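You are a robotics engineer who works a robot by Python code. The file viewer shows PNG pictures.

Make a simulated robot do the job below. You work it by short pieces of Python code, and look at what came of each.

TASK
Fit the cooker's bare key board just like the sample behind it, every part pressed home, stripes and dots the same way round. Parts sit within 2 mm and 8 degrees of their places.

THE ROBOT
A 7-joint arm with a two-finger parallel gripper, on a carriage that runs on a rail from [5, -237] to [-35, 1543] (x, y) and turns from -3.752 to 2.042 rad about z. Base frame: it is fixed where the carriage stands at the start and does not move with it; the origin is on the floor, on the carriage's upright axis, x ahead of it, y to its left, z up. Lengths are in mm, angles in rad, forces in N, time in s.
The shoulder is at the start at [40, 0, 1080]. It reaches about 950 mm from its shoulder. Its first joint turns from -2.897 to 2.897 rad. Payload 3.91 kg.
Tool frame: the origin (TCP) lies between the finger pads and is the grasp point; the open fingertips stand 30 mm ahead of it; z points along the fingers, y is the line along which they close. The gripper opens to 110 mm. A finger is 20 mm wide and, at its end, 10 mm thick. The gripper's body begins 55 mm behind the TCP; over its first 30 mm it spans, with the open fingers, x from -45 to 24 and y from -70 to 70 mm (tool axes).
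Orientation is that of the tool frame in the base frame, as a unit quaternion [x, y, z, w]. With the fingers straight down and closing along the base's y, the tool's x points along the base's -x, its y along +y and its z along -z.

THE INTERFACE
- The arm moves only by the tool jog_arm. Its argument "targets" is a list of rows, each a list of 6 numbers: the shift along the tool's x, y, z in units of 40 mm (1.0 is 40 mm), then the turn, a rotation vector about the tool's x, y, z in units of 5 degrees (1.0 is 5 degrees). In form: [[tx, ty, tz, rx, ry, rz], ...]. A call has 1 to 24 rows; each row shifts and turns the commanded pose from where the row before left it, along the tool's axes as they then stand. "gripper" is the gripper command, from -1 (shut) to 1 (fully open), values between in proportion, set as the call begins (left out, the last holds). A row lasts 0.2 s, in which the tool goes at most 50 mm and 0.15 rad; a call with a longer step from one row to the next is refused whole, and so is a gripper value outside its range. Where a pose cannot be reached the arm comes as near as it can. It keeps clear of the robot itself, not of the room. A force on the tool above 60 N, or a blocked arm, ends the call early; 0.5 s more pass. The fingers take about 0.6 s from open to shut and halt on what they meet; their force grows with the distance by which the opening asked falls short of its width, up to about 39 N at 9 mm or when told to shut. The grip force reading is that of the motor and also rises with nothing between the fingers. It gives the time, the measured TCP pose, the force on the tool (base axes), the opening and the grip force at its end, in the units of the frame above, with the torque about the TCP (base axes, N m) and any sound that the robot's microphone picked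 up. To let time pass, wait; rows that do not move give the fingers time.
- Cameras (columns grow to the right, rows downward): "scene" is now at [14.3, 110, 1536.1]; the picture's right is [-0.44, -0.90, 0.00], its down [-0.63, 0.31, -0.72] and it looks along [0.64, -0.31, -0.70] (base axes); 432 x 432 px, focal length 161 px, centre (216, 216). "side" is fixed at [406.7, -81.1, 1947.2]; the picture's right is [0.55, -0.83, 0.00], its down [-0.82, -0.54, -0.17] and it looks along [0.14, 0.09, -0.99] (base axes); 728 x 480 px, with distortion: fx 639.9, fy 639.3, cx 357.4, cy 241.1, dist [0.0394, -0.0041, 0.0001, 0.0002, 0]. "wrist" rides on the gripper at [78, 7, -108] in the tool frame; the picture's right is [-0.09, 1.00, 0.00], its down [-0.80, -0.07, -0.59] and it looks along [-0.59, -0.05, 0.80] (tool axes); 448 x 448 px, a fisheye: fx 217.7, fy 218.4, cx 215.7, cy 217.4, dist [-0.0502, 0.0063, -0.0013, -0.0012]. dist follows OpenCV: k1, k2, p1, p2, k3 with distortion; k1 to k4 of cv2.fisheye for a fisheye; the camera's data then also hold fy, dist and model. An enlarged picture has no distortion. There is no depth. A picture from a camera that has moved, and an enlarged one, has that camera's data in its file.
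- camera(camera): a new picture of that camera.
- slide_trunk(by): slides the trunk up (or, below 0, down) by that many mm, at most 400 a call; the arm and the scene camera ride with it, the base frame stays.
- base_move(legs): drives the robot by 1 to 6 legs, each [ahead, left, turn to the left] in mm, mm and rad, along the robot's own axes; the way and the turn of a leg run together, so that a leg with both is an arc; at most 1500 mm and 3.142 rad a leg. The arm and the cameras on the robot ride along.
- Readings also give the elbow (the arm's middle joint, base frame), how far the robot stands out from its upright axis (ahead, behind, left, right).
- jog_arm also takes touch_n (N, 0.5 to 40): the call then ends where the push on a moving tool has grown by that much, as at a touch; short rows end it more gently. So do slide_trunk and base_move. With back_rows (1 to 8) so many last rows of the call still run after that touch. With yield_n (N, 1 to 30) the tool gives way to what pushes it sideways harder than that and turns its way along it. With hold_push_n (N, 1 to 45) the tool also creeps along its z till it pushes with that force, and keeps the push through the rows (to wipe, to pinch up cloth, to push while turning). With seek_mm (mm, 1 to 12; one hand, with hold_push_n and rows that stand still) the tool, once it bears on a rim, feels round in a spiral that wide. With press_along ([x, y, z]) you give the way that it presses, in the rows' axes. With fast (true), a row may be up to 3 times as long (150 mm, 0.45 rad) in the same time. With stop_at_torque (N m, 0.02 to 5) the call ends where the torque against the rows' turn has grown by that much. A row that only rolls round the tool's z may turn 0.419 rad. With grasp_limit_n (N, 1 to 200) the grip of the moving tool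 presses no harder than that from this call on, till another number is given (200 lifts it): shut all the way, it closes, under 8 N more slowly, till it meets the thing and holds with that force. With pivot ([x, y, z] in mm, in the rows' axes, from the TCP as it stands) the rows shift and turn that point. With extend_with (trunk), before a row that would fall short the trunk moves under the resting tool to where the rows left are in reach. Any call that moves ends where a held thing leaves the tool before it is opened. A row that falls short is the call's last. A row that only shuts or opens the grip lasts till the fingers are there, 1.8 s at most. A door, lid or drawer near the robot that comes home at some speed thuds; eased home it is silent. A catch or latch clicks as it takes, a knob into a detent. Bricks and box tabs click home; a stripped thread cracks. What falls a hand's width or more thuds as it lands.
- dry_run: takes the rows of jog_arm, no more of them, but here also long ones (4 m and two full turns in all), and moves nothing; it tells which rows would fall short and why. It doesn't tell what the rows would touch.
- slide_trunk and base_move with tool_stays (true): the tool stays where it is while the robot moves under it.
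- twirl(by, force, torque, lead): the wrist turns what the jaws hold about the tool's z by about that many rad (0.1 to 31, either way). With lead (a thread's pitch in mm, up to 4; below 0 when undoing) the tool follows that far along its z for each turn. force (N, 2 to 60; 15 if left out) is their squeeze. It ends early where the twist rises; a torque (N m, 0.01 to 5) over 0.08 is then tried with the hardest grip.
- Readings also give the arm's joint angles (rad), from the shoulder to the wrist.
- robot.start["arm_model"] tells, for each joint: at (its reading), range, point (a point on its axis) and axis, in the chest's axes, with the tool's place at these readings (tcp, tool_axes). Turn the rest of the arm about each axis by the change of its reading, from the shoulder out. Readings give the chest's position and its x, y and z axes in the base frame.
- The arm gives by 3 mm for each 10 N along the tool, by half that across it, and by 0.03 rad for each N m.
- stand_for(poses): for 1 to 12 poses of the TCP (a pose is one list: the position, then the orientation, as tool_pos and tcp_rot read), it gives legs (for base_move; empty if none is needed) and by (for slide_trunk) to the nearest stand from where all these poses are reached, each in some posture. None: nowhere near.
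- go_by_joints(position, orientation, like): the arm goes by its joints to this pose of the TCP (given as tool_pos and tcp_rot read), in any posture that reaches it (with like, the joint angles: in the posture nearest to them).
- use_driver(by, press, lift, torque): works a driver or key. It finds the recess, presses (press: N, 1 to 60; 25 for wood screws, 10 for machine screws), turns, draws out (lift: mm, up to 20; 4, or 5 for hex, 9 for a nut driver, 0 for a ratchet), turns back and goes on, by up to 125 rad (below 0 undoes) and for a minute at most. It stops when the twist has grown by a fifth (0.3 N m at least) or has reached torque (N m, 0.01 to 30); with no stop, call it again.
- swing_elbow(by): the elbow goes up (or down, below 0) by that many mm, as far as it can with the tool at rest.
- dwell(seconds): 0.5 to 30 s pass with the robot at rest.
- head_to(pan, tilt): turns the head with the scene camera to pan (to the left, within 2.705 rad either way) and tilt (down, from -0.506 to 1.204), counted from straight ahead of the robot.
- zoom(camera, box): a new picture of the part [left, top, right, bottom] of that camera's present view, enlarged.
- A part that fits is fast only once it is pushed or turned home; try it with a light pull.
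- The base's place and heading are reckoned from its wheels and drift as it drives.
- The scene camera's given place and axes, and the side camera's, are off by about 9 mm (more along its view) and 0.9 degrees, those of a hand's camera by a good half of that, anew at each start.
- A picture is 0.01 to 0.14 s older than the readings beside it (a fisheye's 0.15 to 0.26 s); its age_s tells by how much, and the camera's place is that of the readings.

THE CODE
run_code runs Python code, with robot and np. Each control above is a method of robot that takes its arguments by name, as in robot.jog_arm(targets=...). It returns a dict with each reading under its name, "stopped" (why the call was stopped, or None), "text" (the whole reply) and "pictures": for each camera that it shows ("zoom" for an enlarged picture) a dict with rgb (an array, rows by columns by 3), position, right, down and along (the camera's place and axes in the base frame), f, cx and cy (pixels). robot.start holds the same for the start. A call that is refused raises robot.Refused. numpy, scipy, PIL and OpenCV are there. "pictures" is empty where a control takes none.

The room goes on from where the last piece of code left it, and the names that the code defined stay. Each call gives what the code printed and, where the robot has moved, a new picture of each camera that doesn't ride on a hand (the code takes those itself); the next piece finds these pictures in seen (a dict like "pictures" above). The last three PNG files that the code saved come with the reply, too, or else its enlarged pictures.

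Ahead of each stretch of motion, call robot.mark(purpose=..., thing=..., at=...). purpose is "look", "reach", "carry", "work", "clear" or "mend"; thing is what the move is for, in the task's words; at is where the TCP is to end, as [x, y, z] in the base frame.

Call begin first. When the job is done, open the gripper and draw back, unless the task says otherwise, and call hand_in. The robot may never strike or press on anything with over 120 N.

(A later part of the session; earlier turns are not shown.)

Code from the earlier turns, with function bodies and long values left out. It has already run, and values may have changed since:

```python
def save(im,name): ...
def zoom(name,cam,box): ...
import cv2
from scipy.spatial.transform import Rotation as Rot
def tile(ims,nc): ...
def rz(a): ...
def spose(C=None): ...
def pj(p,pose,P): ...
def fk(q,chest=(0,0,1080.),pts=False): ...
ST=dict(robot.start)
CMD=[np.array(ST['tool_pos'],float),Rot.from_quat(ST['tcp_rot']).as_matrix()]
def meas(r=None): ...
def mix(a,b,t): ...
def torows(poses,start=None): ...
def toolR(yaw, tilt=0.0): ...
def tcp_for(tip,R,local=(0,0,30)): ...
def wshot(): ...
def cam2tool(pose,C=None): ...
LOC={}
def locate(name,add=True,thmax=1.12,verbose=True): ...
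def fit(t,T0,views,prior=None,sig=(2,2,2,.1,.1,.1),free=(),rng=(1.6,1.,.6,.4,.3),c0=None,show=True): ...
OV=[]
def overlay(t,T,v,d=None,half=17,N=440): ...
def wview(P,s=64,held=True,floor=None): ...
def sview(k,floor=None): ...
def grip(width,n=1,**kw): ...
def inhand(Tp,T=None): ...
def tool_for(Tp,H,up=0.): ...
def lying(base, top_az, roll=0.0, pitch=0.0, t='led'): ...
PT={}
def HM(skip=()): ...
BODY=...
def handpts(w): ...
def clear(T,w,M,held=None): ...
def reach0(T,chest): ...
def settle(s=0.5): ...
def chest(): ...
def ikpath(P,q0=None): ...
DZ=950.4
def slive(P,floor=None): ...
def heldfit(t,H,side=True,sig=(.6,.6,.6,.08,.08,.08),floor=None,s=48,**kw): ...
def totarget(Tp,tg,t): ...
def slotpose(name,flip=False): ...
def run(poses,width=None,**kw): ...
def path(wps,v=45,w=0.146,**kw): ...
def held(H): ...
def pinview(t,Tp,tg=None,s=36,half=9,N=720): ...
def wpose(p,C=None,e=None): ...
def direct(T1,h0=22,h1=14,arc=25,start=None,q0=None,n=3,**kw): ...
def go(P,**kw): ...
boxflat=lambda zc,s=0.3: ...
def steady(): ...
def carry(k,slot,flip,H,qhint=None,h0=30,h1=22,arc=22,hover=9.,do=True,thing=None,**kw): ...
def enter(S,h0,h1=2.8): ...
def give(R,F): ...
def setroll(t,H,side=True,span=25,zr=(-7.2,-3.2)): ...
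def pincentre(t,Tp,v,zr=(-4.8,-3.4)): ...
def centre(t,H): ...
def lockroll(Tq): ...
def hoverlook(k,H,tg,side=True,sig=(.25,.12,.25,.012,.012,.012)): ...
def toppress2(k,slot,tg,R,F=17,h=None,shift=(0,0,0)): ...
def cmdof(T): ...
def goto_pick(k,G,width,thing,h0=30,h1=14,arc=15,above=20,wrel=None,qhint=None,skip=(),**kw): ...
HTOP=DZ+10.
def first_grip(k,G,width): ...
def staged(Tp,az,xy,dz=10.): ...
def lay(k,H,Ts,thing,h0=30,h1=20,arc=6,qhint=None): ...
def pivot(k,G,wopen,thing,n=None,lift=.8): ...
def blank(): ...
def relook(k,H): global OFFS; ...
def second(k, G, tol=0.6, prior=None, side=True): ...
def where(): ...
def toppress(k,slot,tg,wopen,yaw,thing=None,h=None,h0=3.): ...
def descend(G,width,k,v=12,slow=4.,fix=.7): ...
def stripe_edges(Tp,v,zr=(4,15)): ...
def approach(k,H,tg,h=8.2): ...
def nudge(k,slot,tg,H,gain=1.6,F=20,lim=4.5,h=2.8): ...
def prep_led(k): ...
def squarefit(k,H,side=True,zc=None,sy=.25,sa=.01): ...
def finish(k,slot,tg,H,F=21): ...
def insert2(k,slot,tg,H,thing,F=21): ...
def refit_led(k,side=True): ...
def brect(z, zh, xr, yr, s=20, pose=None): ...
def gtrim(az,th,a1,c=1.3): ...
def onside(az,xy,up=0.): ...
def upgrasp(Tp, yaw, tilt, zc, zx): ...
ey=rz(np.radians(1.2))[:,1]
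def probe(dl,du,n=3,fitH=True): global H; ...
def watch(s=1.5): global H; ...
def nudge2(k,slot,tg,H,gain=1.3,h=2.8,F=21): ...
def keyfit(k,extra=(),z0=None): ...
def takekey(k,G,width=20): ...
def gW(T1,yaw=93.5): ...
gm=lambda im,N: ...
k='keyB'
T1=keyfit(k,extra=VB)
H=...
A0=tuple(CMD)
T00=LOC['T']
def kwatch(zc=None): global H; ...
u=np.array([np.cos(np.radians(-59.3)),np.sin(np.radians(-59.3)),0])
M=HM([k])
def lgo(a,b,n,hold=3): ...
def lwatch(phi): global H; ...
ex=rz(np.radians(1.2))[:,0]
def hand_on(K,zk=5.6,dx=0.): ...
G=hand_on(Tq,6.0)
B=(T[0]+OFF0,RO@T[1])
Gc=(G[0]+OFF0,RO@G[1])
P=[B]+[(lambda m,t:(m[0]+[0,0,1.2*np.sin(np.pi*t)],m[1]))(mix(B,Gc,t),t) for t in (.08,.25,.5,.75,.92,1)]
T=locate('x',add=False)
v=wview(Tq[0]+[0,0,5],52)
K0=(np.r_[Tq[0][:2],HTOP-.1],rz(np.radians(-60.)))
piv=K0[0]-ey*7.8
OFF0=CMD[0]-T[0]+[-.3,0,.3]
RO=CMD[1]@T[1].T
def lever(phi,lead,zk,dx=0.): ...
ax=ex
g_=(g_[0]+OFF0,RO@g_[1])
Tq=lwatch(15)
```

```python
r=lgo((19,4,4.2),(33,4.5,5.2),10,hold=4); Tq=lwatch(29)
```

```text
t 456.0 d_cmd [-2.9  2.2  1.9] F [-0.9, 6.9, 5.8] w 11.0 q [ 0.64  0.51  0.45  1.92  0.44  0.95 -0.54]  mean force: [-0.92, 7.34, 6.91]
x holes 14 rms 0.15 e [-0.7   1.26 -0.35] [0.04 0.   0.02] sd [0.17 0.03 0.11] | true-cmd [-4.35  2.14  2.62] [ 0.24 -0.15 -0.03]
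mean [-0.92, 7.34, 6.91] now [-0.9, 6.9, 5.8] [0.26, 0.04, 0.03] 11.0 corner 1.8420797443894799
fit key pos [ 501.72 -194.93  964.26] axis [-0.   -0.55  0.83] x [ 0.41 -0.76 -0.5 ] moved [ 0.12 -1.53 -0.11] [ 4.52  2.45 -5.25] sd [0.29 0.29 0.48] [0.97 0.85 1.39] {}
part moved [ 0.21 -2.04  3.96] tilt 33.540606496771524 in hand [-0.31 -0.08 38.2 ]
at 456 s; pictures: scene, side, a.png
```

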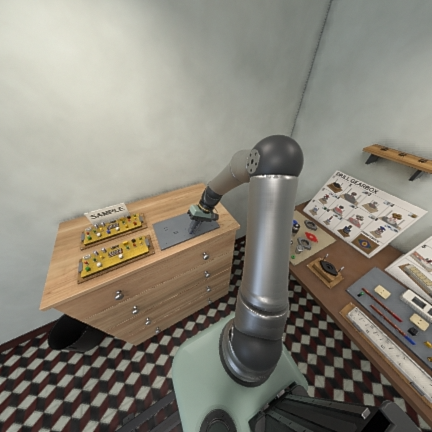

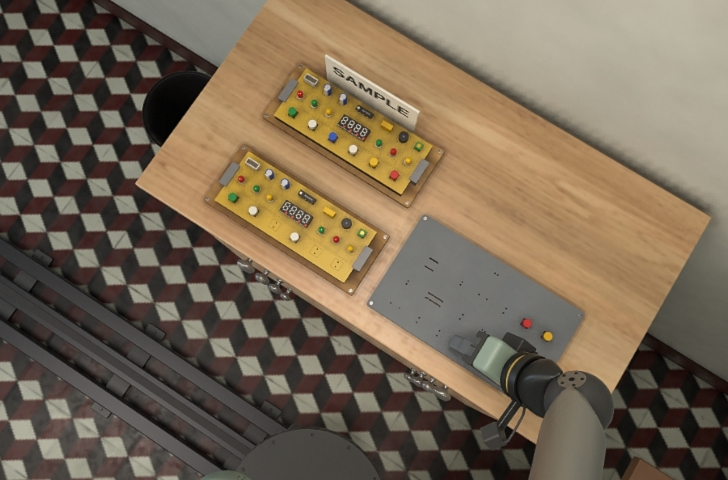

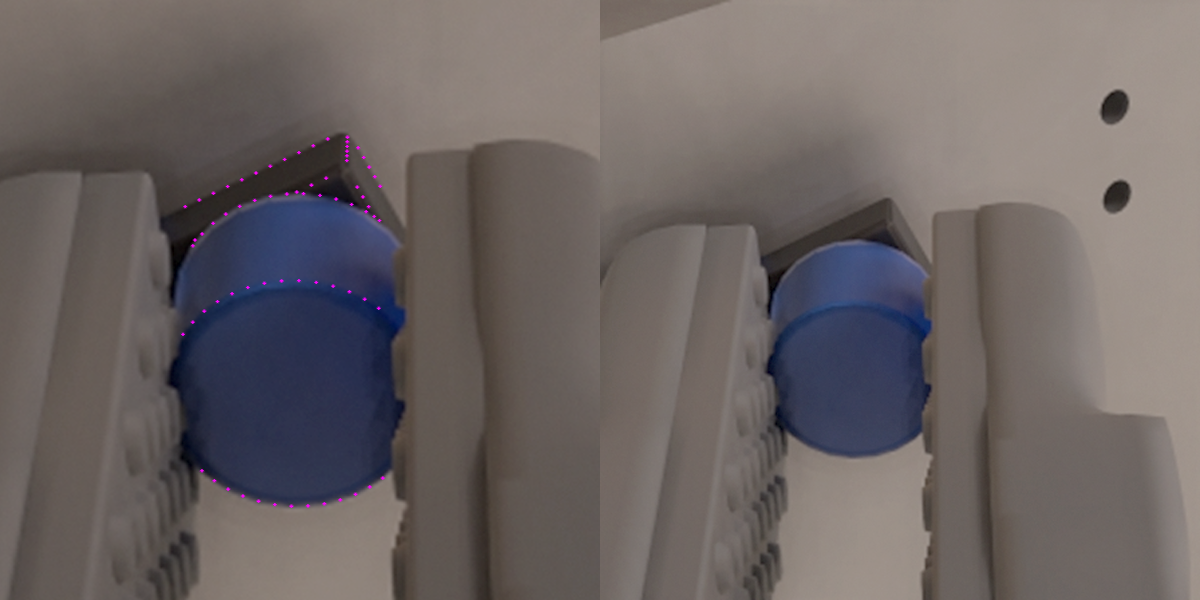

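```python
a=CMD[0].copy(); d=np.array([0,1.5,7.0]); Rk=CMD[1]; Hk=H
r=run([(a+d*t,Rk) for t in(.2,.4,.6,.8,1,1,1,1)])
def hwatch():
    global H
    T=locate('x',add=False); print('mean',ST.get('mean force'),'now',ST['ft_force'],ST['torque'],ST['gripper_width']); T0=held(H); v=wview(T0[0]+T0[1]@[0,0,5],52)
    Tq=fit('key',T0,[v],sig=(.6,.6,.6,.06,.06,.06),show=False,rng=(1.6,1,.6,.4,.3)); H=inhand(Tq); print('tips over the holder',[round(float((Tq[0]+Tq[1]@[s*4,0,-6.1])[2]-HTOP),1) for s in(1,-1)],'in hand',H[0])
    save(np.hstack([overlay('key',Tq,v,half=16,N=600),gm(v['p']['rgb'],(600,600))]),'a.png'); return Tq
Tq=hwatch()
```

```text
t 457.7 d_cmd [-3.4  2.5 -3.7] F [0.5, 3.9, -11.8] w 10.9 q [ 0.63  0.5   0.45  1.92  0.43  0.95 -0.53]  mean force: [0.94, 3.73, -12.82]
x holes 14 rms 0.09 e [-0.08  0.51 -0.88] [-0.04  0.04  0.03] sd [0.17 0.03 0.11] | true-cmd [-4.15  1.08 -3.78] [-0.48  0.05 -0.04]
mean [0.94, 3.73, -12.82] now [0.5, 3.9, -11.8] [-0.09, -0.02, 0.03] 10.9
fit key pos [ 501.86 -194.98  964.51] axis [ 0.   -0.54  0.84] x [ 0.39 -0.77 -0.5 ] moved [ 0.05 -0.11 -0.09] [ 0.14  0.56 -0.76] sd [0.25 0.24 0.41] [1.02 0.85 1.27] {}
tips over the holder [-3.0, 1.0] in hand [-0.34 -0.2  38.22]
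at 458 s; pictures: scene, side, a.png
```

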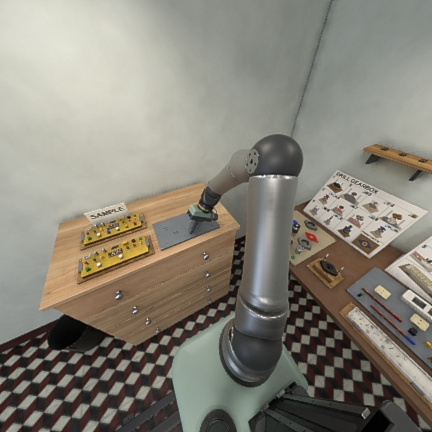

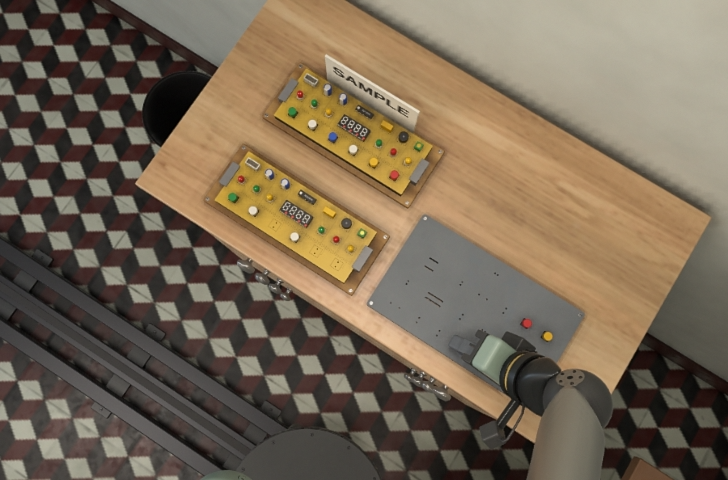

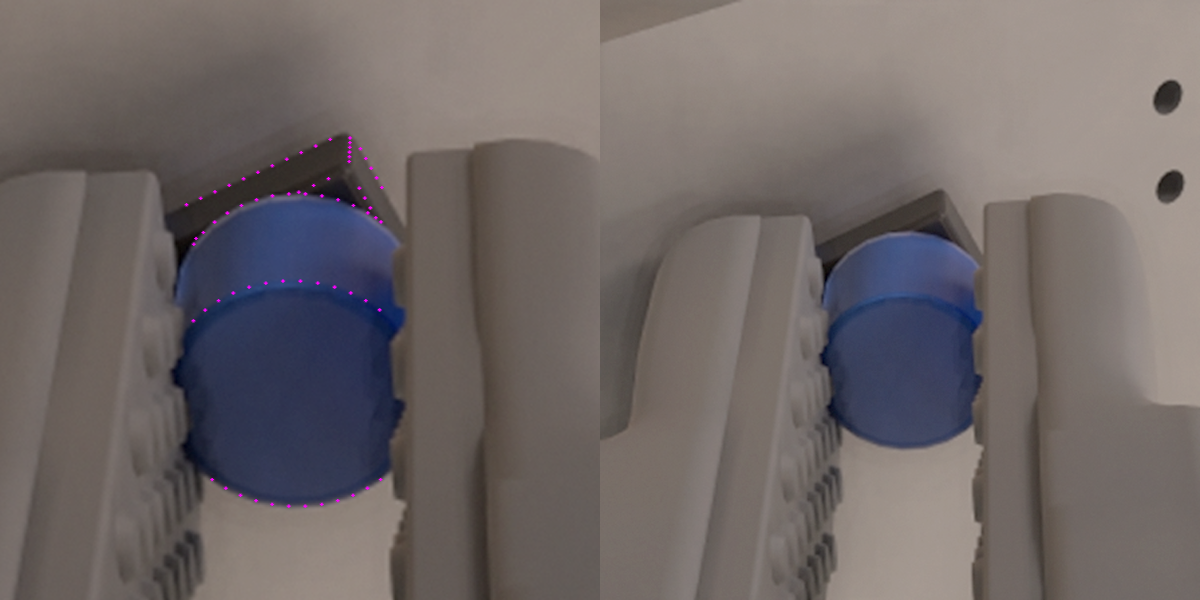

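```python
a=CMD[0].copy(); dz=np.r_[np.linspace(.6,2.4,4),np.linspace(2.5,3.6,20)]
r=run([(a+np.array([0,-.15*z,z]),Rk) for z in dz]); settle(.5); Tq=hwatch()
```

```text
t 462.6 d_cmd [-2.9  2.4 -6. ] F [2.1, 4.9, -19.8] w 10.9 q [ 0.63  0.5   0.45  1.92  0.43  0.95 -0.52]  
x holes 15 rms 0.17 e [-1.8   1.43 -0.87] [-0.02 -0.2   0.03] sd [0.14 0.03 0.1 ] | true-cmd [-4.35  1.42 -6.09] [-0.65 -0.11 -0.07]
mean [2.63, 4.68, -19.26] now [2.0, 5.1, -18.9] [-0.21, -0.07, -0.04] 10.9
fit key pos [ 501.75 -195.28  965.64] axis [-0.   -0.54  0.84] x [ 0.39 -0.78 -0.5 ] moved [-0.03  0.01 -0.08] [-0.12 -0.04 -0.3 ] sd [0.25 0.24 0.42] [0.95 0.84 1.21] {}
tips over the holder [-1.9, 2.1] in hand [-0.34 -0.25 38.29]
at 463 s; pictures: scene, side, a.png
```

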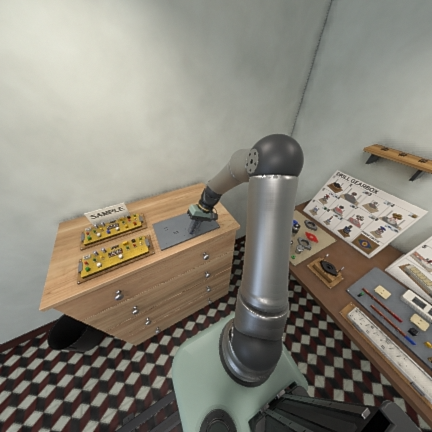

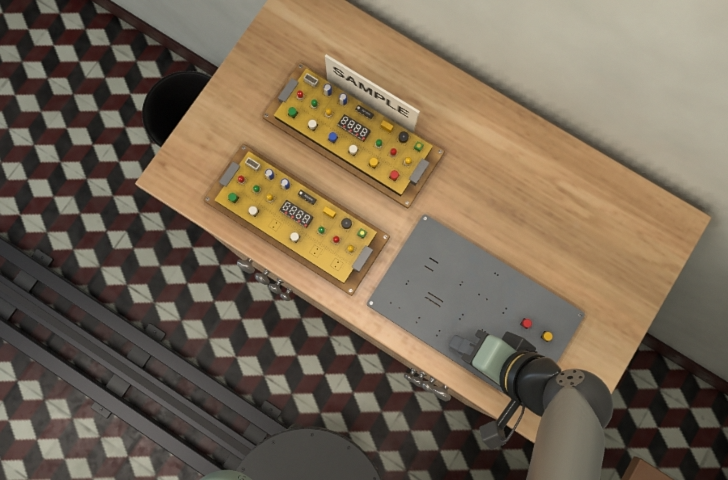

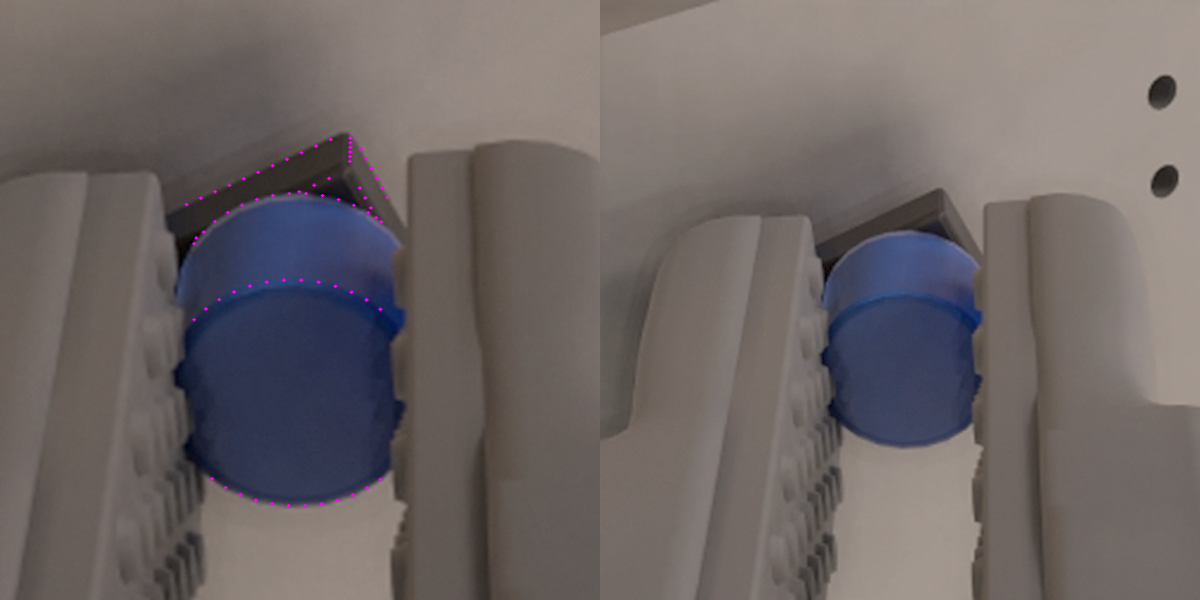

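```python
a=CMD[0].copy(); dz=np.r_[np.linspace(.4,1.2,4),np.linspace(1.3,2.4,20)]
r=run([(a+np.array([0,-.1*z,z]),Rk) for z in dz]); settle(.5); Tq=hwatch()
```

```text
t 468.0 d_cmd [-3.3 -1.4  1.8] F [0.1, -0.9, -0.3] w 10.8 q [ 0.64  0.49  0.45  1.91  0.43  0.98 -0.52]  
x holes 15 rms 0.16 e [-2.23  0.67  0.63] [-0.07 -0.03  0.1 ] sd [0.15 0.04 0.11] | true-cmd [-4.37 -2.17  1.55] [-0.27 -0.25 -0.07]
mean [-0.06, 0.12, 0.29] now [-0.3, -0.3, 0.1] [-0.02, 0.02, 0.01] 10.8
fit key pos [ 501.85 -198.69  975.9 ] axis [-0.01 -0.54  0.84] x [ 0.38 -0.78 -0.5 ] moved [0.02 0.23 0.09] [-0.18  0.09 -0.43] sd [0.25 0.24 0.42] [1.03 0.88 1.35] {}
tips over the holder [8.4, 12.4] in hand [-0.38 -0.03 38.34]
at 469 s; pictures: scene, side, a.png
```

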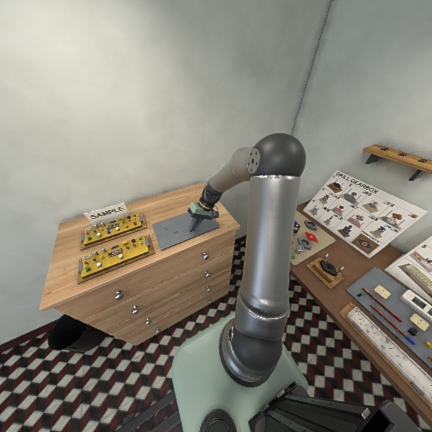

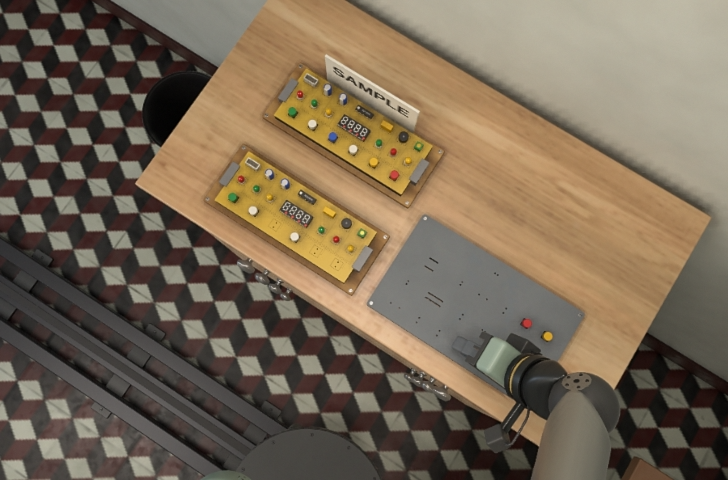

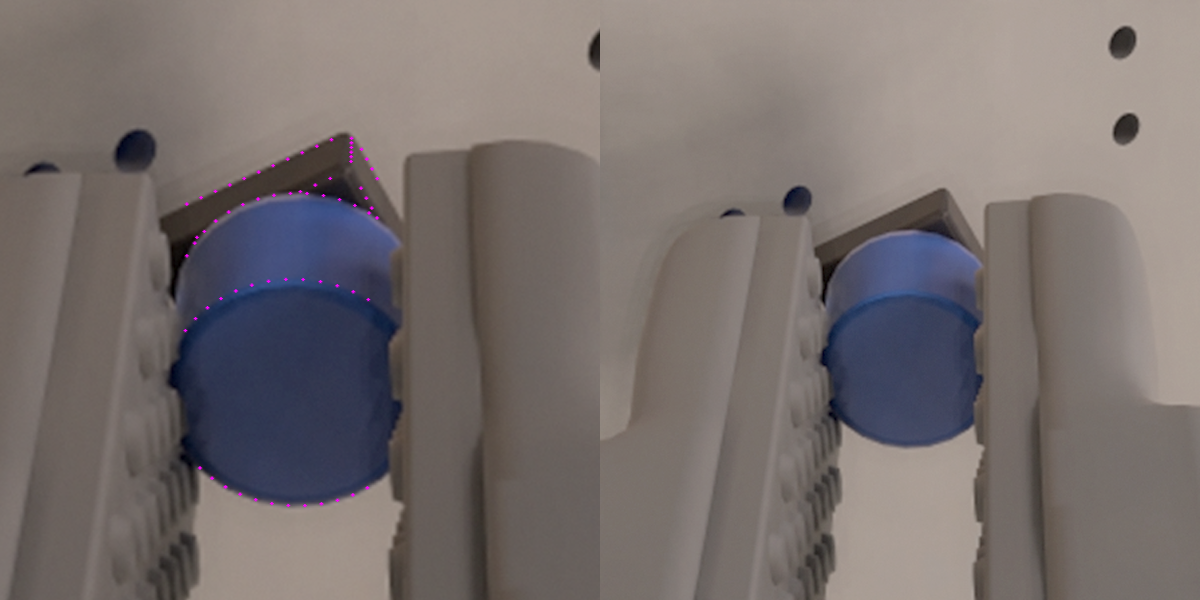

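```python
T0=held(H); c=T0[0]+T0[1]@[0,0,2]; vs=[wview(c,52),slive(c)]
save(np.hstack([overlay('key',T0,v,half=16,N=700) for v in vs]),'a.png')
for fl in(0,1):
    I=tool_for(slotpose('kB',fl),H); print(fl,I[1][:,2],I[1][:,0],clear(I,16,HM([k])),reach0(I,chest()))
```

```text
0 [-0.01 -0.01 -1.  ] [-0.34 -0.94  0.02] {'fing': 7.7, 'body': 84.7, 'motor': 78.3, 'cam': 136.9, 'wrist': 121.8} (array([-0.64,  0.59,  0.  ,  1.55, -0.01,  1.02, -0.58]), np.float64(2.6620575545113357e-13))
1 [ 0.01  0.01 -1.  ] [0.34 0.94 0.02] {'fing': 7.7, 'body': 84.9, 'motor': 82.3, 'cam': 121.2, 'wrist': 122.1} (array([-0.63,  0.57, -0.  ,  1.58,  0.01,  0.97,  2.55]), np.float64(2.604665177030894e-13))
at 469 s; pictures: a.png
```

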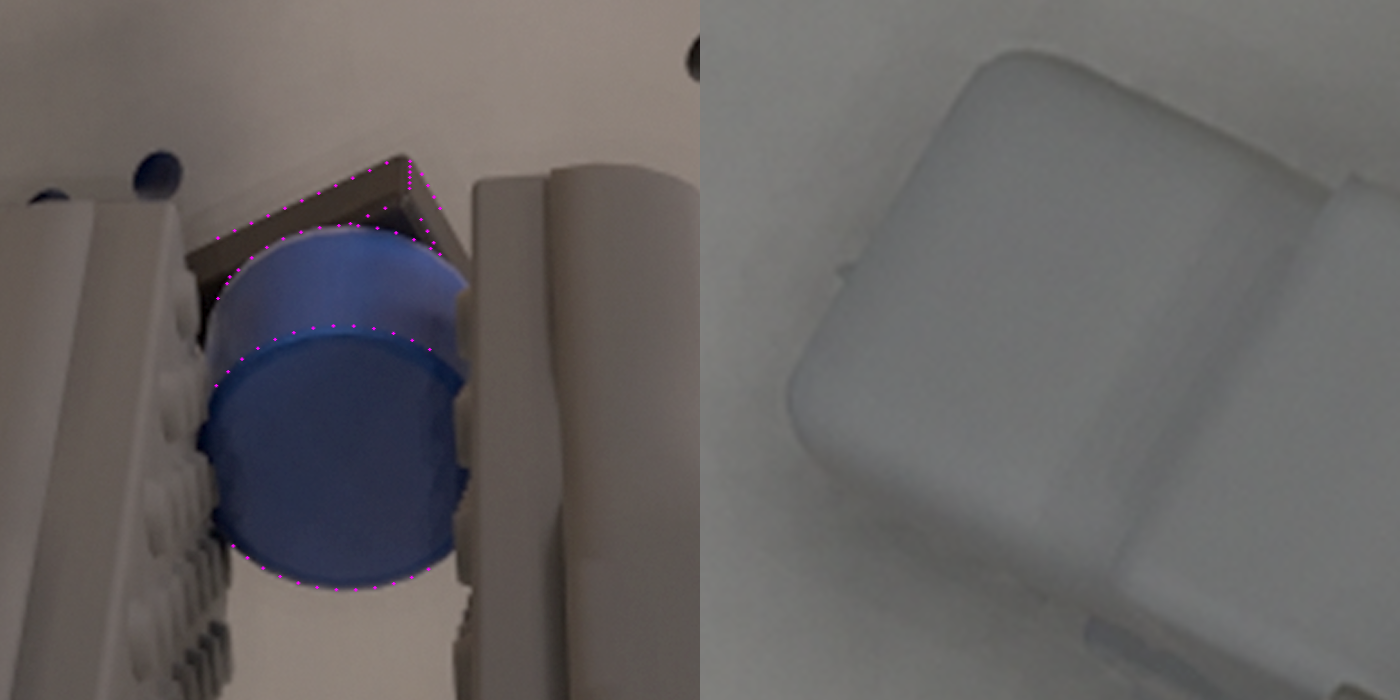

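```python
v=vs[1]; tip=T0[0]+T0[1]@[-4,0,-6.25]; uv=pj(v['p'],v['pose'],tip)[0]; N=500; s=6
A_=np.array([[s,0,N/2-s*(uv[0]-.5)],[0,s,N/2-s*(uv[1]-.5)]]); im=cv2.warpAffine(v['p']['rgb'],A_,(N,N),flags=cv2.INTER_CUBIC); im=np.clip((im.astype(float)-70)*3.5,0,255).astype(np.uint8)
for z in(-6.25,-5.25,-4.25):
    p=(pj(v['p'],v['pose'],T0[0]+T0[1]@[-4,0,z])[0]-uv)*s+N/2; cv2.circle(im,(int(p[0]),int(p[1])),2,(255,0,255),-1)
print('px per mm',s*v['p']['f']/np.linalg.norm(tip-v['pose'][0]))
save(im,'a.png')
```

```text
px per mm 25.5943110398798
at 469 s; pictures: a.png
```

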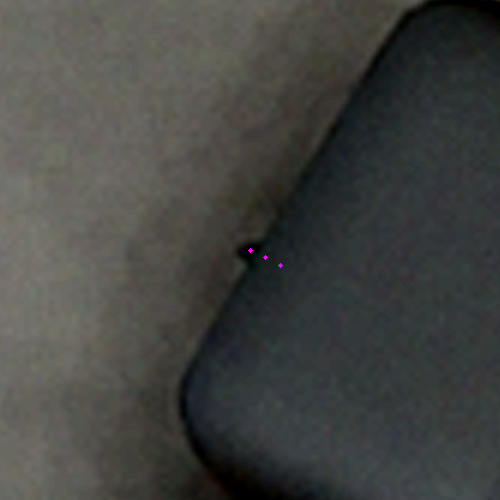

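```python
ray=H[0]-np.array([78,7,-108.]); ray/=np.linalg.norm(ray); H=(H[0]+ray*.3,H[1])
tg=slotpose('kB',0); I=tool_for(tg,H); hov=tool_for(tg,H,11.); hov=(hov[0]+[2.6,0,.3],hov[1])
robot.mark(purpose='carry',thing='blue key',at=list(map(float,I[0])))
P=direct(hov,h0=26,h1=18,arc=8,v1=2,acc=6,v=34); go(P,skip=[k],held=('key',H)); settle()
locate('x',add=False); T0=held(H); totarget(T0,tg,'key')
Tq,H2=heldfit('key',H,side=False,sig=(.25,.25,.25,.02,.02,.03),rng=(.8,.5,.3),show=False); totarget(Tq,tg,'key')
save(tile([overlay('key',Tq,wview(Tq[0]+[0,0,3],52),half=15,N=700),pinview('key',Tq,tg,s=50,half=14,N=700)],2),'a.png')
```

```text
direct 16 err 0.0 max step [0.09 0.03 0.02 0.06 0.08 0.03 0.03] end [-0.27  0.64  0.53  1.53 -0.35  1.09 -0.33]
rows 19 clear {'fing': (15.6, 0.0), 'body': (63.1, 0.0), 'motor': (81.1, 0.0), 'cam': (133.3, 0.0), 'wrist': (109.0, 0.0), 'part': (6.3, 15.7)}
t 471.0 d_cmd [   0.3 -143.3   22.7] F [0.0, 0.7, -0.6] w 0.0 q [ 0.13  0.44  0.55  1.78  0.02  0.99 -0.38] STOP stopped in row 11: the held thing left the tool; the commanded pose is now the measured one heard: thud, thud, thud | stopped in row 11: the held thing left the tool; the commanded pose is now the measured one
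x holes 14 rms 0.08 e [-1.21  0.34 -0.71] [-0.11  0.05 -0.07] sd [0.15 0.09 0.09] | true-cmd [-0.71 -2.04  0.6 ] [ 0.03 -0.07 -0.21]
tips to target [[0.97, 133.48, -36.57], [1.85, 137.04, -35.2]] turn [-11.64  -7.66  27.4 ]
fit key pos [ 496.41   -3.2  1009.6 ] axis [ 0.08 -0.22  0.97] x [ 0.89 -0.42 -0.17] moved [-0.02 -0.02 -0.02] [-0.05 -0.01  0.13] sd [0.24 0.23 0.24] [1.13 1.15 1.65] {}
in hand [-0.48 -0.06 38.62] change [ 0.04 -0.02  0.01] [ 0.04  0.06 -0.12] corners along the part [8.78, 8.47]
tips to target [[0.99, 133.52, -36.55], [1.87, 137.07, -35.18]] turn [-11.58  -7.65  27.28]
at 472 s; pictures: scene, side, a.png
```

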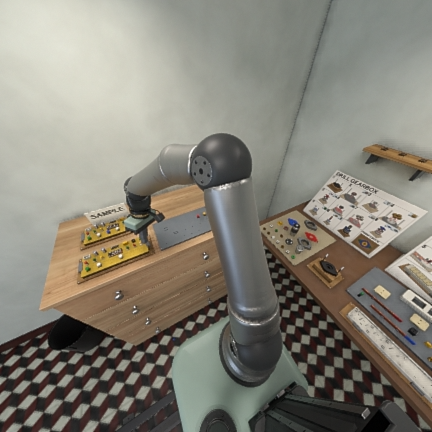

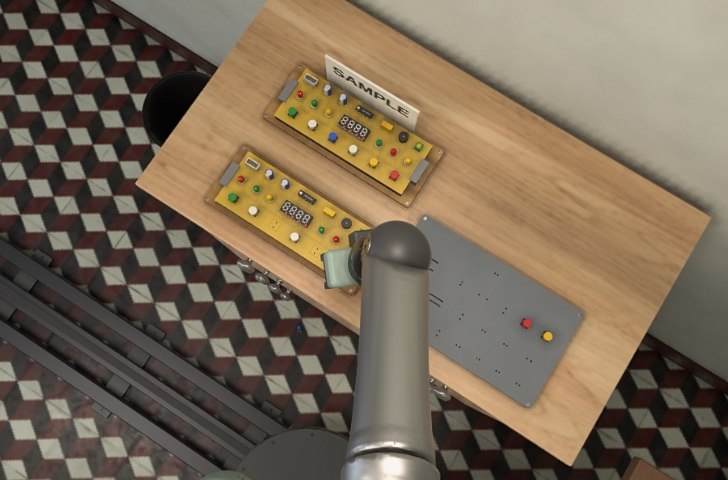

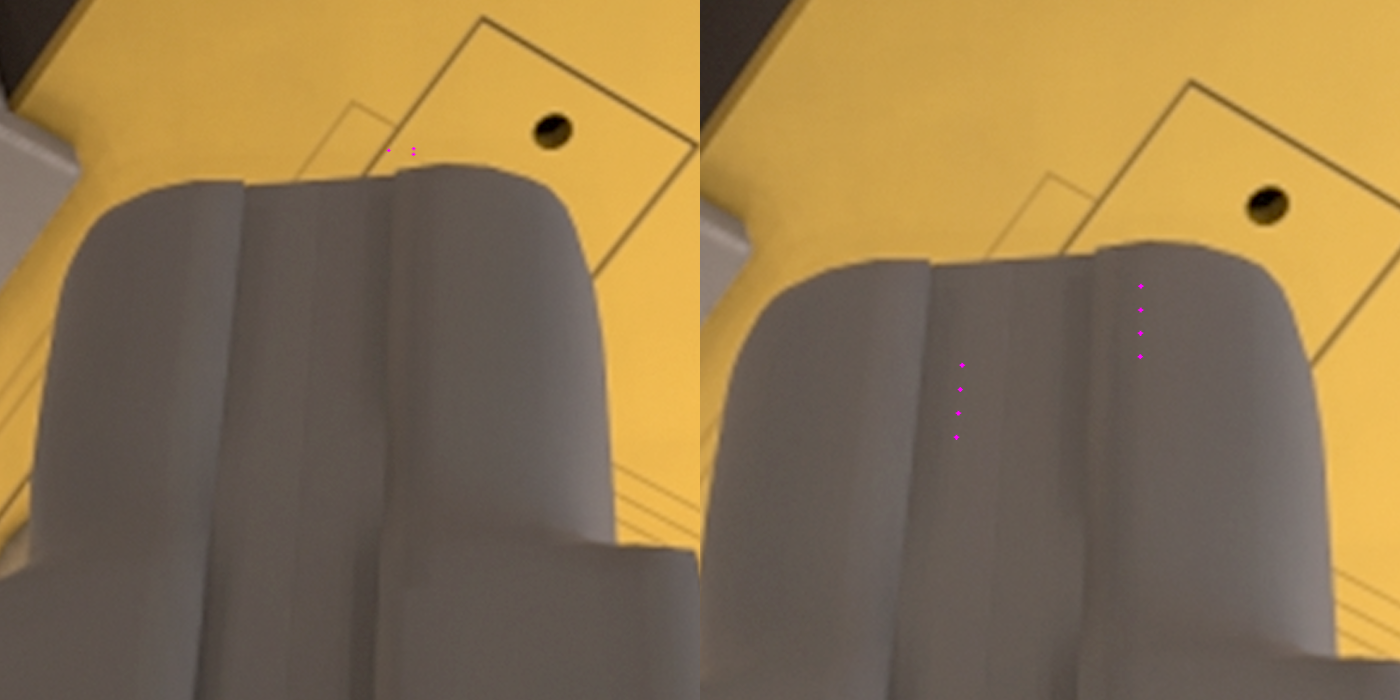

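```python
z=zoom('floor1','side',[268,308,328,348]); z2=zoom('floor2','side',[180,230,480,430]); sc=robot.camera(camera='scene')['pictures']['scene']
zs=robot.zoom(camera='scene',box=[40,220,260,432])['pictures']['zoom']
save(np.hstack([cv2.resize(z['rgb'],(728,480)),cv2.resize(z2['rgb'],(728,480))]),'a.png'); save(cv2.resize(gm(zs['rgb'],(900,868)),(900,868)),'b.png')
print(ST['text']); print(robot.start['arm_model'])
```

```text
clock: 471.6
tool_pos: [500.3, -11.2, 1046.1]
tcp_rot: [-0.361, 0.925, 0.12, -0.006]
ft_force: [0.7, -0.4, 0.3]
mean force: [0.01, -0.06, 0.06]
torque: [-0.01, 0.02, -0.02]
gripper_width: 0.0
finger_force: 27.6
joint angles: [0.134, 0.44, 0.546, 1.787, 0.019, 0.984, -0.386]
elbow: [235.4, -208.3, 1412.6]
trunk travel left (down, up): [-528.0, 62.0]
robot x, y, heading: [2.2, -200.8, -0.003]
stands out: [571.0, 209.0, 1955.0, 250.0]
chest position: [4.5, -199.3, 1083.0]
chest axes: [[1.0, 0.0, 0.0], [0.0, 1.0, 0.0], [0.0, 0.0, 1.0]]
head pan, tilt: [-0.456, 0.773]
heard: thud
{'at': [0.65066, -0.0199, 0.10786, 1.77133, 0.00209, 1.39015, -0.54332], 'range': [[-2.86234, 2.86234], [-1.46608, 2.05949], [-2.56563, 2.56563], [0.03491, 2.56563], [-2.86234, 2.86234], [-2.00713, 2.00713], [-3.00197, 3.00197]], 'point': [[40.0, 0.0, -160.0], [40.0, 0.0, 0.0], [38.2, 1.4, 114.0], [66.3, -14.9, 380.7], [169.2, -76.9, 397.2], [375.3, -201.4, 353.2], [375.3, -201.4, 283.2]], 'axis': [[0.0, 0.0, -1.0], [0.6057, 0.7957, 0.0], [-0.0159, 0.0121, 0.9998], [0.5166, 0.8563, -0.0022], [0.8421, -0.5085, -0.1796], [0.5169, 0.8561, -0.0001], [0.0, -0.0001, -1.0]], 'slides': [False, False, False, False, False, False, False], 'tcp': [375.3, -201.4, 148.2], 'tool_axes': [[-1.0, -0.0001, 0.0], [-0.0001, 1.0, -0.0001], [0.0, -0.0001, -1.0]]}
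at 472 s; pictures: a.png, b.png
```

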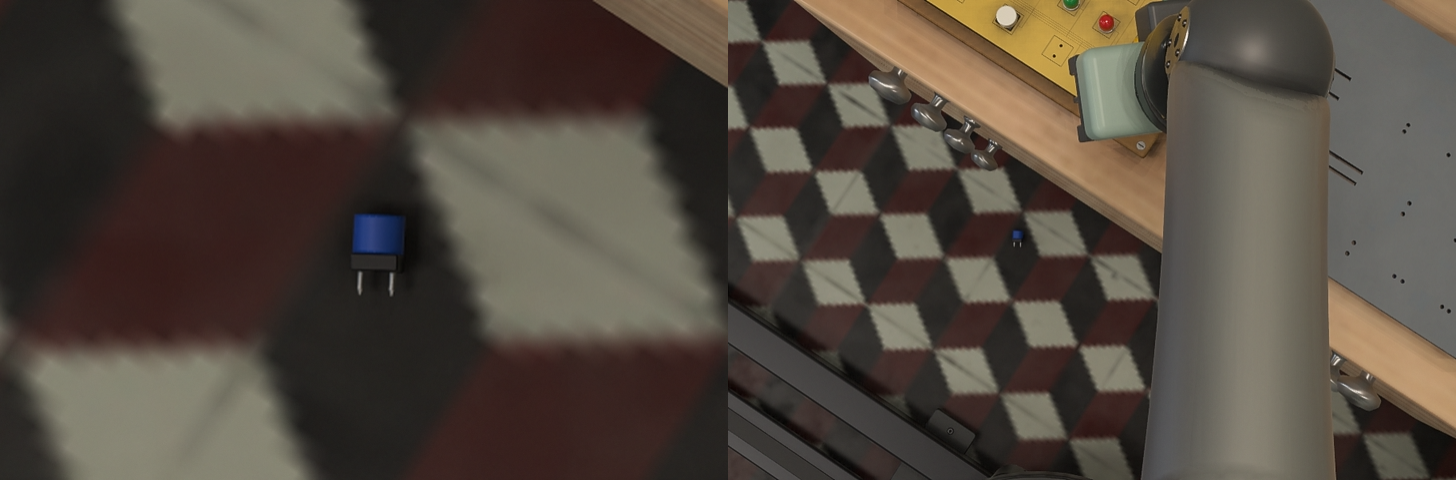

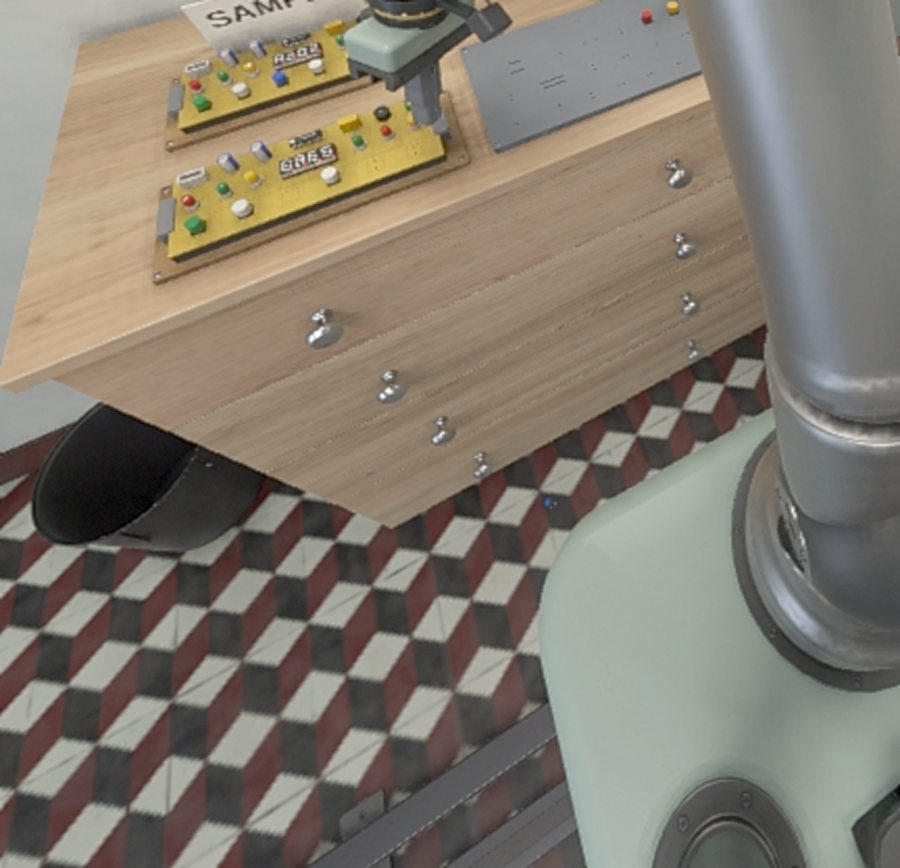

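```python
sp=spose()
def sray(z,u,v,W=728,Hh=480):
    h,w=z['rgb'].shape[:2]; return sp[1]@np.array([(u*w/W-z['cx'])/z['f'],(v*h/Hh-z['cy'])/z['f'],1])
print({k_:(v_.min(0),v_.max(0)) for k_,v_ in BODY.items()})
blank()
```

```text
{'body': (array([ -25.,  -58., -100.]), array([ 25.,  58., -55.])), 'motor': (array([ -48.,  -30., -105.]), array([-24.,  30., -58.])), 'cam': (array([  62.,  -14., -145.]), array([108.,  28., -98.])), 'wrist': (array([ -57.92,  -57.98, -262.  ]), array([  58.  ,   57.98, -100.  ]))}
at 472 s; pictures: a.png
```

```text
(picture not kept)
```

```python
k='keyB'; vF=sview('floor1'); print(vF['p']['rgb'].shape,{a:vF['p'][a] for a in('f','cx','cy')})
def sp3(z,u,v,h):
    d=sray(z,u,v); return sp[0]+d*(h-sp[0][2])/d[2]
b0=sp3(z,376,268,6.4); t0=sp3(z,379,215,6.4); az=np.degrees(np.arctan2(*(t0-b0)[1::-1])); print(b0,t0,az)
T0=lying(b0,az,0,0,t='key'); TF=fit('key',T0,[vF],sig=(2,2,.1,.1,.1,.1),prior=lambda Q:[Q[1][2,2]/.01],show=False); o=OV[0]
print('desk edge',sp3(z2,800-728,10,DZ),sp3(z2,1150-728,247,DZ),sp3(z2,1440-728,425,DZ))
# knobs: side + scene
def scray(u,v):
    h,w=zs['rgb'].shape[:2]; return np.c_[zs['right'],zs['down'],zs['along']]@np.array([(u*w/900-zs['cx'])/zs['f'],(v*h/868-zs['cy'])/zs['f'],1])
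def tri(o1,d1,o2,d2):
    s=np.linalg.lstsq(np.c_[d1,-d2],o2-o1,rcond=None)[0]; return (o1+d1*s[0]+o2+d2*s[1])/2,np.linalg.norm(o1+d1*s[0]-o2-d2*s[1])
so=np.array(zs['position'])
for a_,b_ in[((888,88),(323,333)),((928,117),(390,390)),((958,141),(442,434)),((984,159),(481,468)),((1358,397),(680,178))]: print('knob',tri(sp[0],sray(z2,a_[0]-728,a_[1]),so,scray(*b_)))
for u,v,h in[(392,527,0),(600,415,0),(765,328,0),(549,503,6),(545,590,915),(600,508,915),(765,415,915),(575,760,915)]:
    d=scray(u,v); print((u,v),so+d*(h-so[2])/d[2])
save(o,'a.png')
```

```text
(479, 728, 3) {'f': 7652.9, 'cx': 1073.6, 'cy': -799.6}
[363.21  95.56   6.4 ] [374.44 102.47   6.4 ] 31.579601901773994
fit key pos [362.62  95.     6.41] axis [ 0.86  0.52 -0.  ] x [-0.52  0.85 -0.05] moved [-0.56 -0.6   0.  ] [-2.63 -1.49 -0.4 ] sd [0.06 0.06 0.1 ] [1.57 1.03 0.4 ] {}
desk edge [428.65 216.76 950.4 ] [429.66 -60.71 950.4 ] [ 439.96 -274.45  950.4 ]
knob (array([420.18, 166.7 , 825.02]), np.float64(2.1148059323978226))
knob (array([421.1 , 167.34, 624.35]), np.float64(3.5552529216248185))
knob (array([420.59, 168.11, 404.84]), np.float64(2.8083863281622166))
knob (array([422.18, 169.9 , 165.8 ]), np.float64(5.064910866307307))
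knob (array([ 427.83, -237.7 ,  829.94]), np.float64(4.380632796925592))
(392, 527) [448.19 369.87   0.  ]
(600, 415) [457.78 -32.59   0.  ]
(765, 328) [ 463.47 -418.78    0.  ]
(549, 503) [356.2  100.48   6.  ]
(545, 590) [107.46   4.05 915.  ]
(600, 508) [136.1  -46.15 915.  ]
(765, 415) [ 136.95 -188.93  915.  ]
(575, 760) [ 20.04   9.12 915.  ]
at 472 s; pictures: a.png
```

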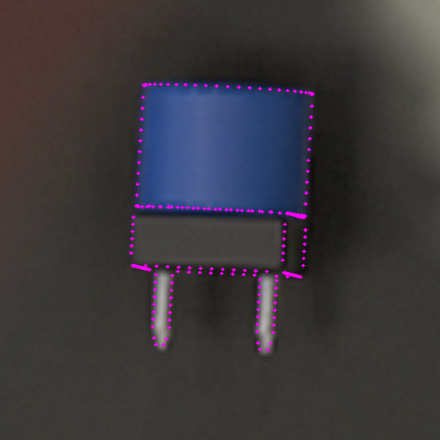

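```python
PT[k]=TF; azF=np.degrees(np.arctan2(TF[1][1,2],TF[1][0,2])); RF=toolR(azF,8)
GF=(tcp_for(TF[0]*[1,1,0]+TF[1][:,2]*7+[0,0,2.9],RF),RF); print(GF)
def cabd(P):
    P=np.atleast_2d(P); Xh=P[:,0]+0.0218*P[:,1]
    def boxd(x0,z0,z1): return np.hypot(np.maximum(x0-Xh,0),np.maximum(np.maximum(z0-P[:,2],P[:,2]-z1),0))
    d=np.minimum(boxd(452,0,950),boxd(429,915,951)); d=np.minimum(d,boxd(476,950,995))
    for y in(168,-238):
        for zz in(166,405,624,827): d=np.minimum(d,np.linalg.norm(P-[425-0.0218*y+3,y,zz],axis=1)-22)
    return d
def armclear(q,ch):
    p,R,J=fk(q,ch,pts=True); t=np.linspace(0,1,12)[:,None]; o={}
    o['upper']=(cabd(J[1]+(J[3]-J[1])*t)-68).min(); o['fore']=(cabd(J[3]+(J[4]-J[3])*t)-68).min(); o['fore2']=(cabd(J[4]+(J[5]-J[4])*t)-58).min()
    o['hand']=min(cabd(X[::5]@R.T+p).min() for X in handpts(24).values()); return {a:int(b) for a,b in o.items()},J[3].round(0)
TD=400.; top=(GF[0]+[-14,-8,TD+75],RF)
W1=[(CMD[0]+[0,0,12],CMD[1]),(np.array([335.,55,1060]),mix(tuple(CMD),top,.6)[1]),(np.array([335.,80,800]),RF),top]
P=path(W1,v=48,blend=110,v0=8,v1=4,acc=10); Q,e=ikpath(P); print(len(P),e)
for q in Q[::2]: print(q,armclear(q,chest()))
r=robot.dry_run(targets=torows(P)); print(r['text'])
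for dz in(100,200,300,400): print(armclear(Q[-1],chest()-[0,0,dz]))
print(robot.stand_for(poses=[list(map(float,np.r_[GF[0],Rot.from_matrix(RF).as_quat()]))])['text']); blank()
```

```text
(array([365.04,  96.46,  32.6 ]), array([[-0.85, -0.52,  0.12],
       [-0.51,  0.86,  0.07],
       [-0.14,  0.  , -0.99]]))
19 0.0001278941455474709
[ 0.13  0.42  0.55  1.79  0.03  1.   -0.37] ({'upper': 336, 'fore': 348, 'fore2': 201, 'hand': 25}, array([ 229., -204., 1417.]))
[ 0.09  0.3   0.57  1.94  0.05  0.91 -0.28] ({'upper': 342, 'fore': 380, 'fore2': 207, 'hand': 32}, array([ 188., -192., 1437.]))
[-0.01  0.16  0.61  2.15  0.03  0.76 -0.05] ({'upper': 342, 'fore': 416, 'fore2': 217, 'hand': 73}, array([ 135., -176., 1453.]))
[-0.25  0.28  0.51  2.28 -0.2   0.49  0.32] ({'upper': 342, 'fore': 375, 'fore2': 173, 'hand': 69}, array([ 172., -147., 1439.]))
[-0.57  0.5   0.2   2.3  -0.41  0.24  0.57] ({'upper': 335, 'fore': 305, 'fore2': 110, 'hand': 41}, array([ 220.,  -78., 1400.]))
[-0.8   0.75 -0.03  2.25 -0.41  0.01  0.64] ({'upper': 316, 'fore': 231, 'fore2': 60, 'hand': 51}, array([ 245.,    6., 1335.]))
[-0.88  1.02 -0.11  2.12 -0.36 -0.14  0.65] ({'upper': 260, 'fore': 155, 'fore2': 54, 'hand': 54}, array([ 267.,   62., 1250.]))
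[-0.89  1.27 -0.12  1.95 -0.34 -0.22  0.65] ({'upper': 184, 'fore': 79, 'fore2': 51, 'hand': 55}, array([ 283.,   89., 1160.]))
[-0.89  1.44 -0.12  1.79 -0.32 -0.23  0.66] ({'upper': 133, 'fore': 45, 'fore2': 50, 'hand': 47}, array([ 288.,   95., 1096.]))
[-0.89  1.51 -0.12  1.72 -0.32 -0.22  0.66] ({'upper': 114, 'fore': 41, 'fore2': 48, 'hand': 49}, array([ 289.,   94., 1070.]))
every row is in reach
({'upper': 71, 'fore': 35, 'fore2': 43, 'hand': 50}, array([289.,  94., 970.]))
({'upper': 70, 'fore': 48, 'fore2': 49, 'hand': 46}, array([289.,  94., 870.]))
({'upper': 74, 'fore': 36, 'fore2': 44, 'hand': 50}, array([289.,  94., 770.]))
({'upper': 71, 'fore': 47, 'fore2': 49, 'hand': 43}, array([289.,  94., 670.]))
legs: [[-0.4, 22.3, 0.0]]
by: -400.0
at 472 s; pictures: scene, side, a.png
```

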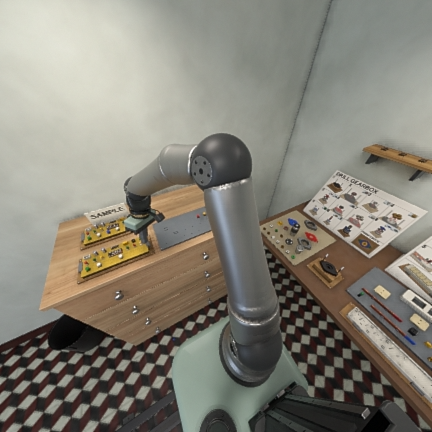

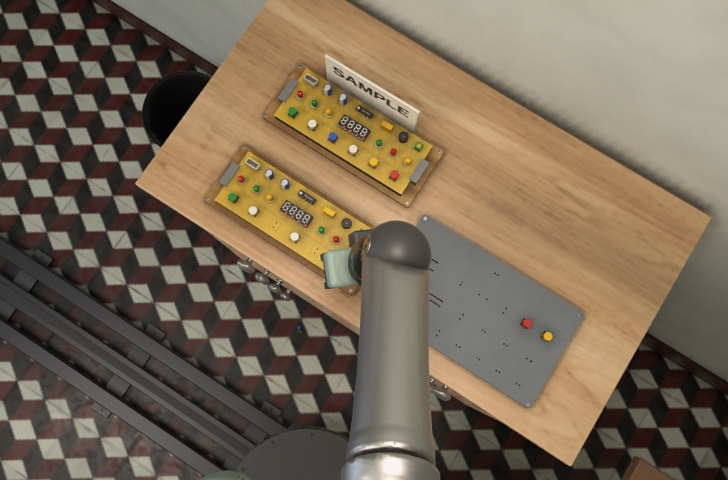

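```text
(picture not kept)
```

```python
robot.mark(purpose='mend',thing='blue key, fallen to the floor',at=list(map(float,GF[0])))
r=run(P[:12],width=24); q=np.array(ST['joint angles']); print(ST['elbow'],armclear(q,chest()))
Q2,e=ikpath(P[12:]); c=[armclear(q_,chest()) for q_ in Q2]; print(min(min(a[0].values()) for a in c),Q2[-1])
if not r['stopped'] and min(min(a[0].values()) for a in c)>25:
    r=run(P[12:]+[P[-1]]); q=np.array(ST['joint angles']); print(ST['elbow'],armclear(q,chest()),[armclear(q,chest()-[0,0,dz])[0] for dz in(100,200,300,400)])
w=wshot(); save(w['rgb'],'a.png')
```

```text
t 475.1 d_cmd [ 0.1 -0.6  1.9] F [0.9, -0.4, 0.1] w 23.9 q [-0.85  0.88 -0.08  2.19 -0.49 -0.08  0.74]  
[256.0, 38.3, 1295.4] ({'upper': 298, 'fore': 193, 'fore2': 53, 'hand': 49}, array([ 256.,   37., 1296.]))
45 [-0.91  1.51 -0.14  1.72 -0.4  -0.23  0.76]
t 476.9 d_cmd [ 0.9 -1.6  0.3] F [-0.1, 0.3, -0.3] w 23.9 q [-0.91  1.51 -0.14  1.72 -0.44 -0.24  0.79]  
[282.9, 97.6, 1067.4] ({'upper': 118, 'fore': 46, 'fore2': 50, 'hand': 50}, array([ 282.,   98., 1069.])) [{'upper': 77, 'fore': 38, 'fore2': 46, 'hand': 50}, {'upper': 74, 'fore': 51, 'fore2': 50, 'hand': 47}, {'upper': 78, 'fore': 39, 'fore2': 46, 'hand': 50}, {'upper': 74, 'fore': 50, 'fore2': 51, 'hand': 45}]
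at 477 s; pictures: scene, side, a.png
```

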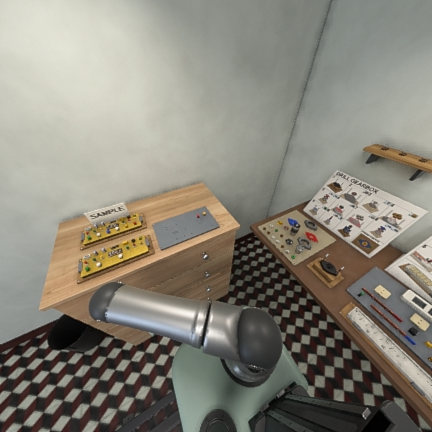

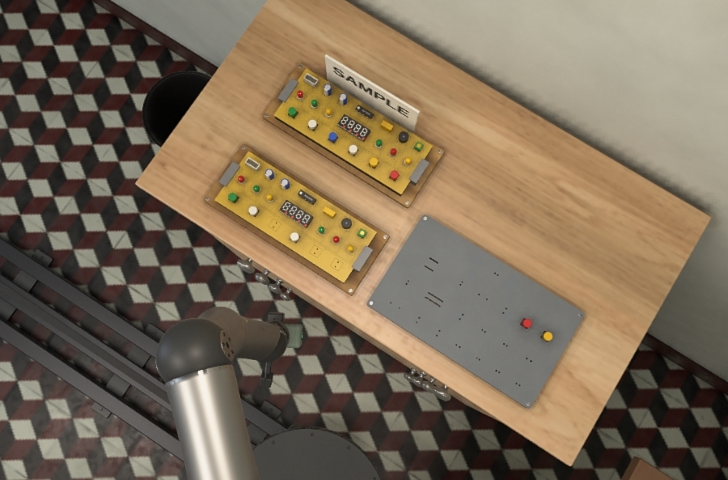

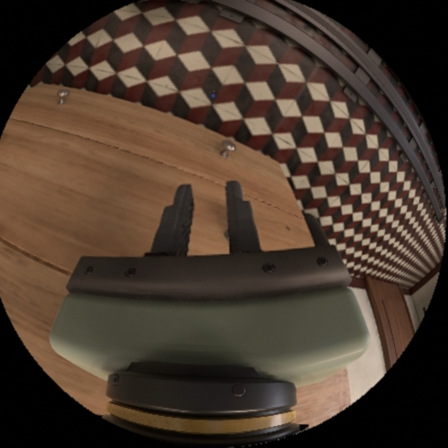

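```python
r=robot.slide_trunk(by=-400.); ST.clear(); ST.update(r); print(r['text']); CMD[:]=[CMD[0]+[0,0,-400.],CMD[1]]; print(meas()[0]-CMD[0])
def locate0():
    w=wshot(); pose=wpose(w); T=cam2tool(pose); LOC.update(w=w,pose=pose,T=T,e=np.zeros(6),cmd=tuple(CMD)); print('true-cmd',T[0]-CMD[0],np.degrees(Rot.from_matrix(T[1]@CMD[1].T).as_rotvec())); return T
settle(); T=locate0(); v1=wview(TF[0]+TF[1][:,2]*4,56); save(overlay('key',TF,v1,half=22,N=700),'a.png')
```

```text
clock: 482.6
tool_pos: [351.9, 87.3, 108.3]
tcp_rot: [-0.271, 0.96, 0.022, 0.066]
ft_force: [0.4, 0.2, 0.1]
torque: [0.01, -0.03, -0.02]
gripper_width: 23.9
finger_force: 0.0
joint angles: [-0.916, 1.513, -0.15, 1.712, -0.459, -0.241, 0.822]
elbow: [282.1, 101.1, 669.5]
trunk travel left (down, up): [-128.0, 462.0]
robot x, y, heading: [2.1, -200.8, -0.003]
stands out: [391.0, 209.0, 1955.0, 250.0]
chest position: [4.1, -199.5, 683.6]
chest axes: [[1.0, 0.0, 0.0], [0.0, 1.0, 0.0], [0.0, 0.0, 1.0]]
head pan, tilt: [-0.456, 0.773]
[ 0.86 -1.16  0.7 ]
true-cmd [ 1.21 -1.38  1.1 ] [0.29 0.06 0.11]
at 483 s; pictures: scene, side, a.png
```

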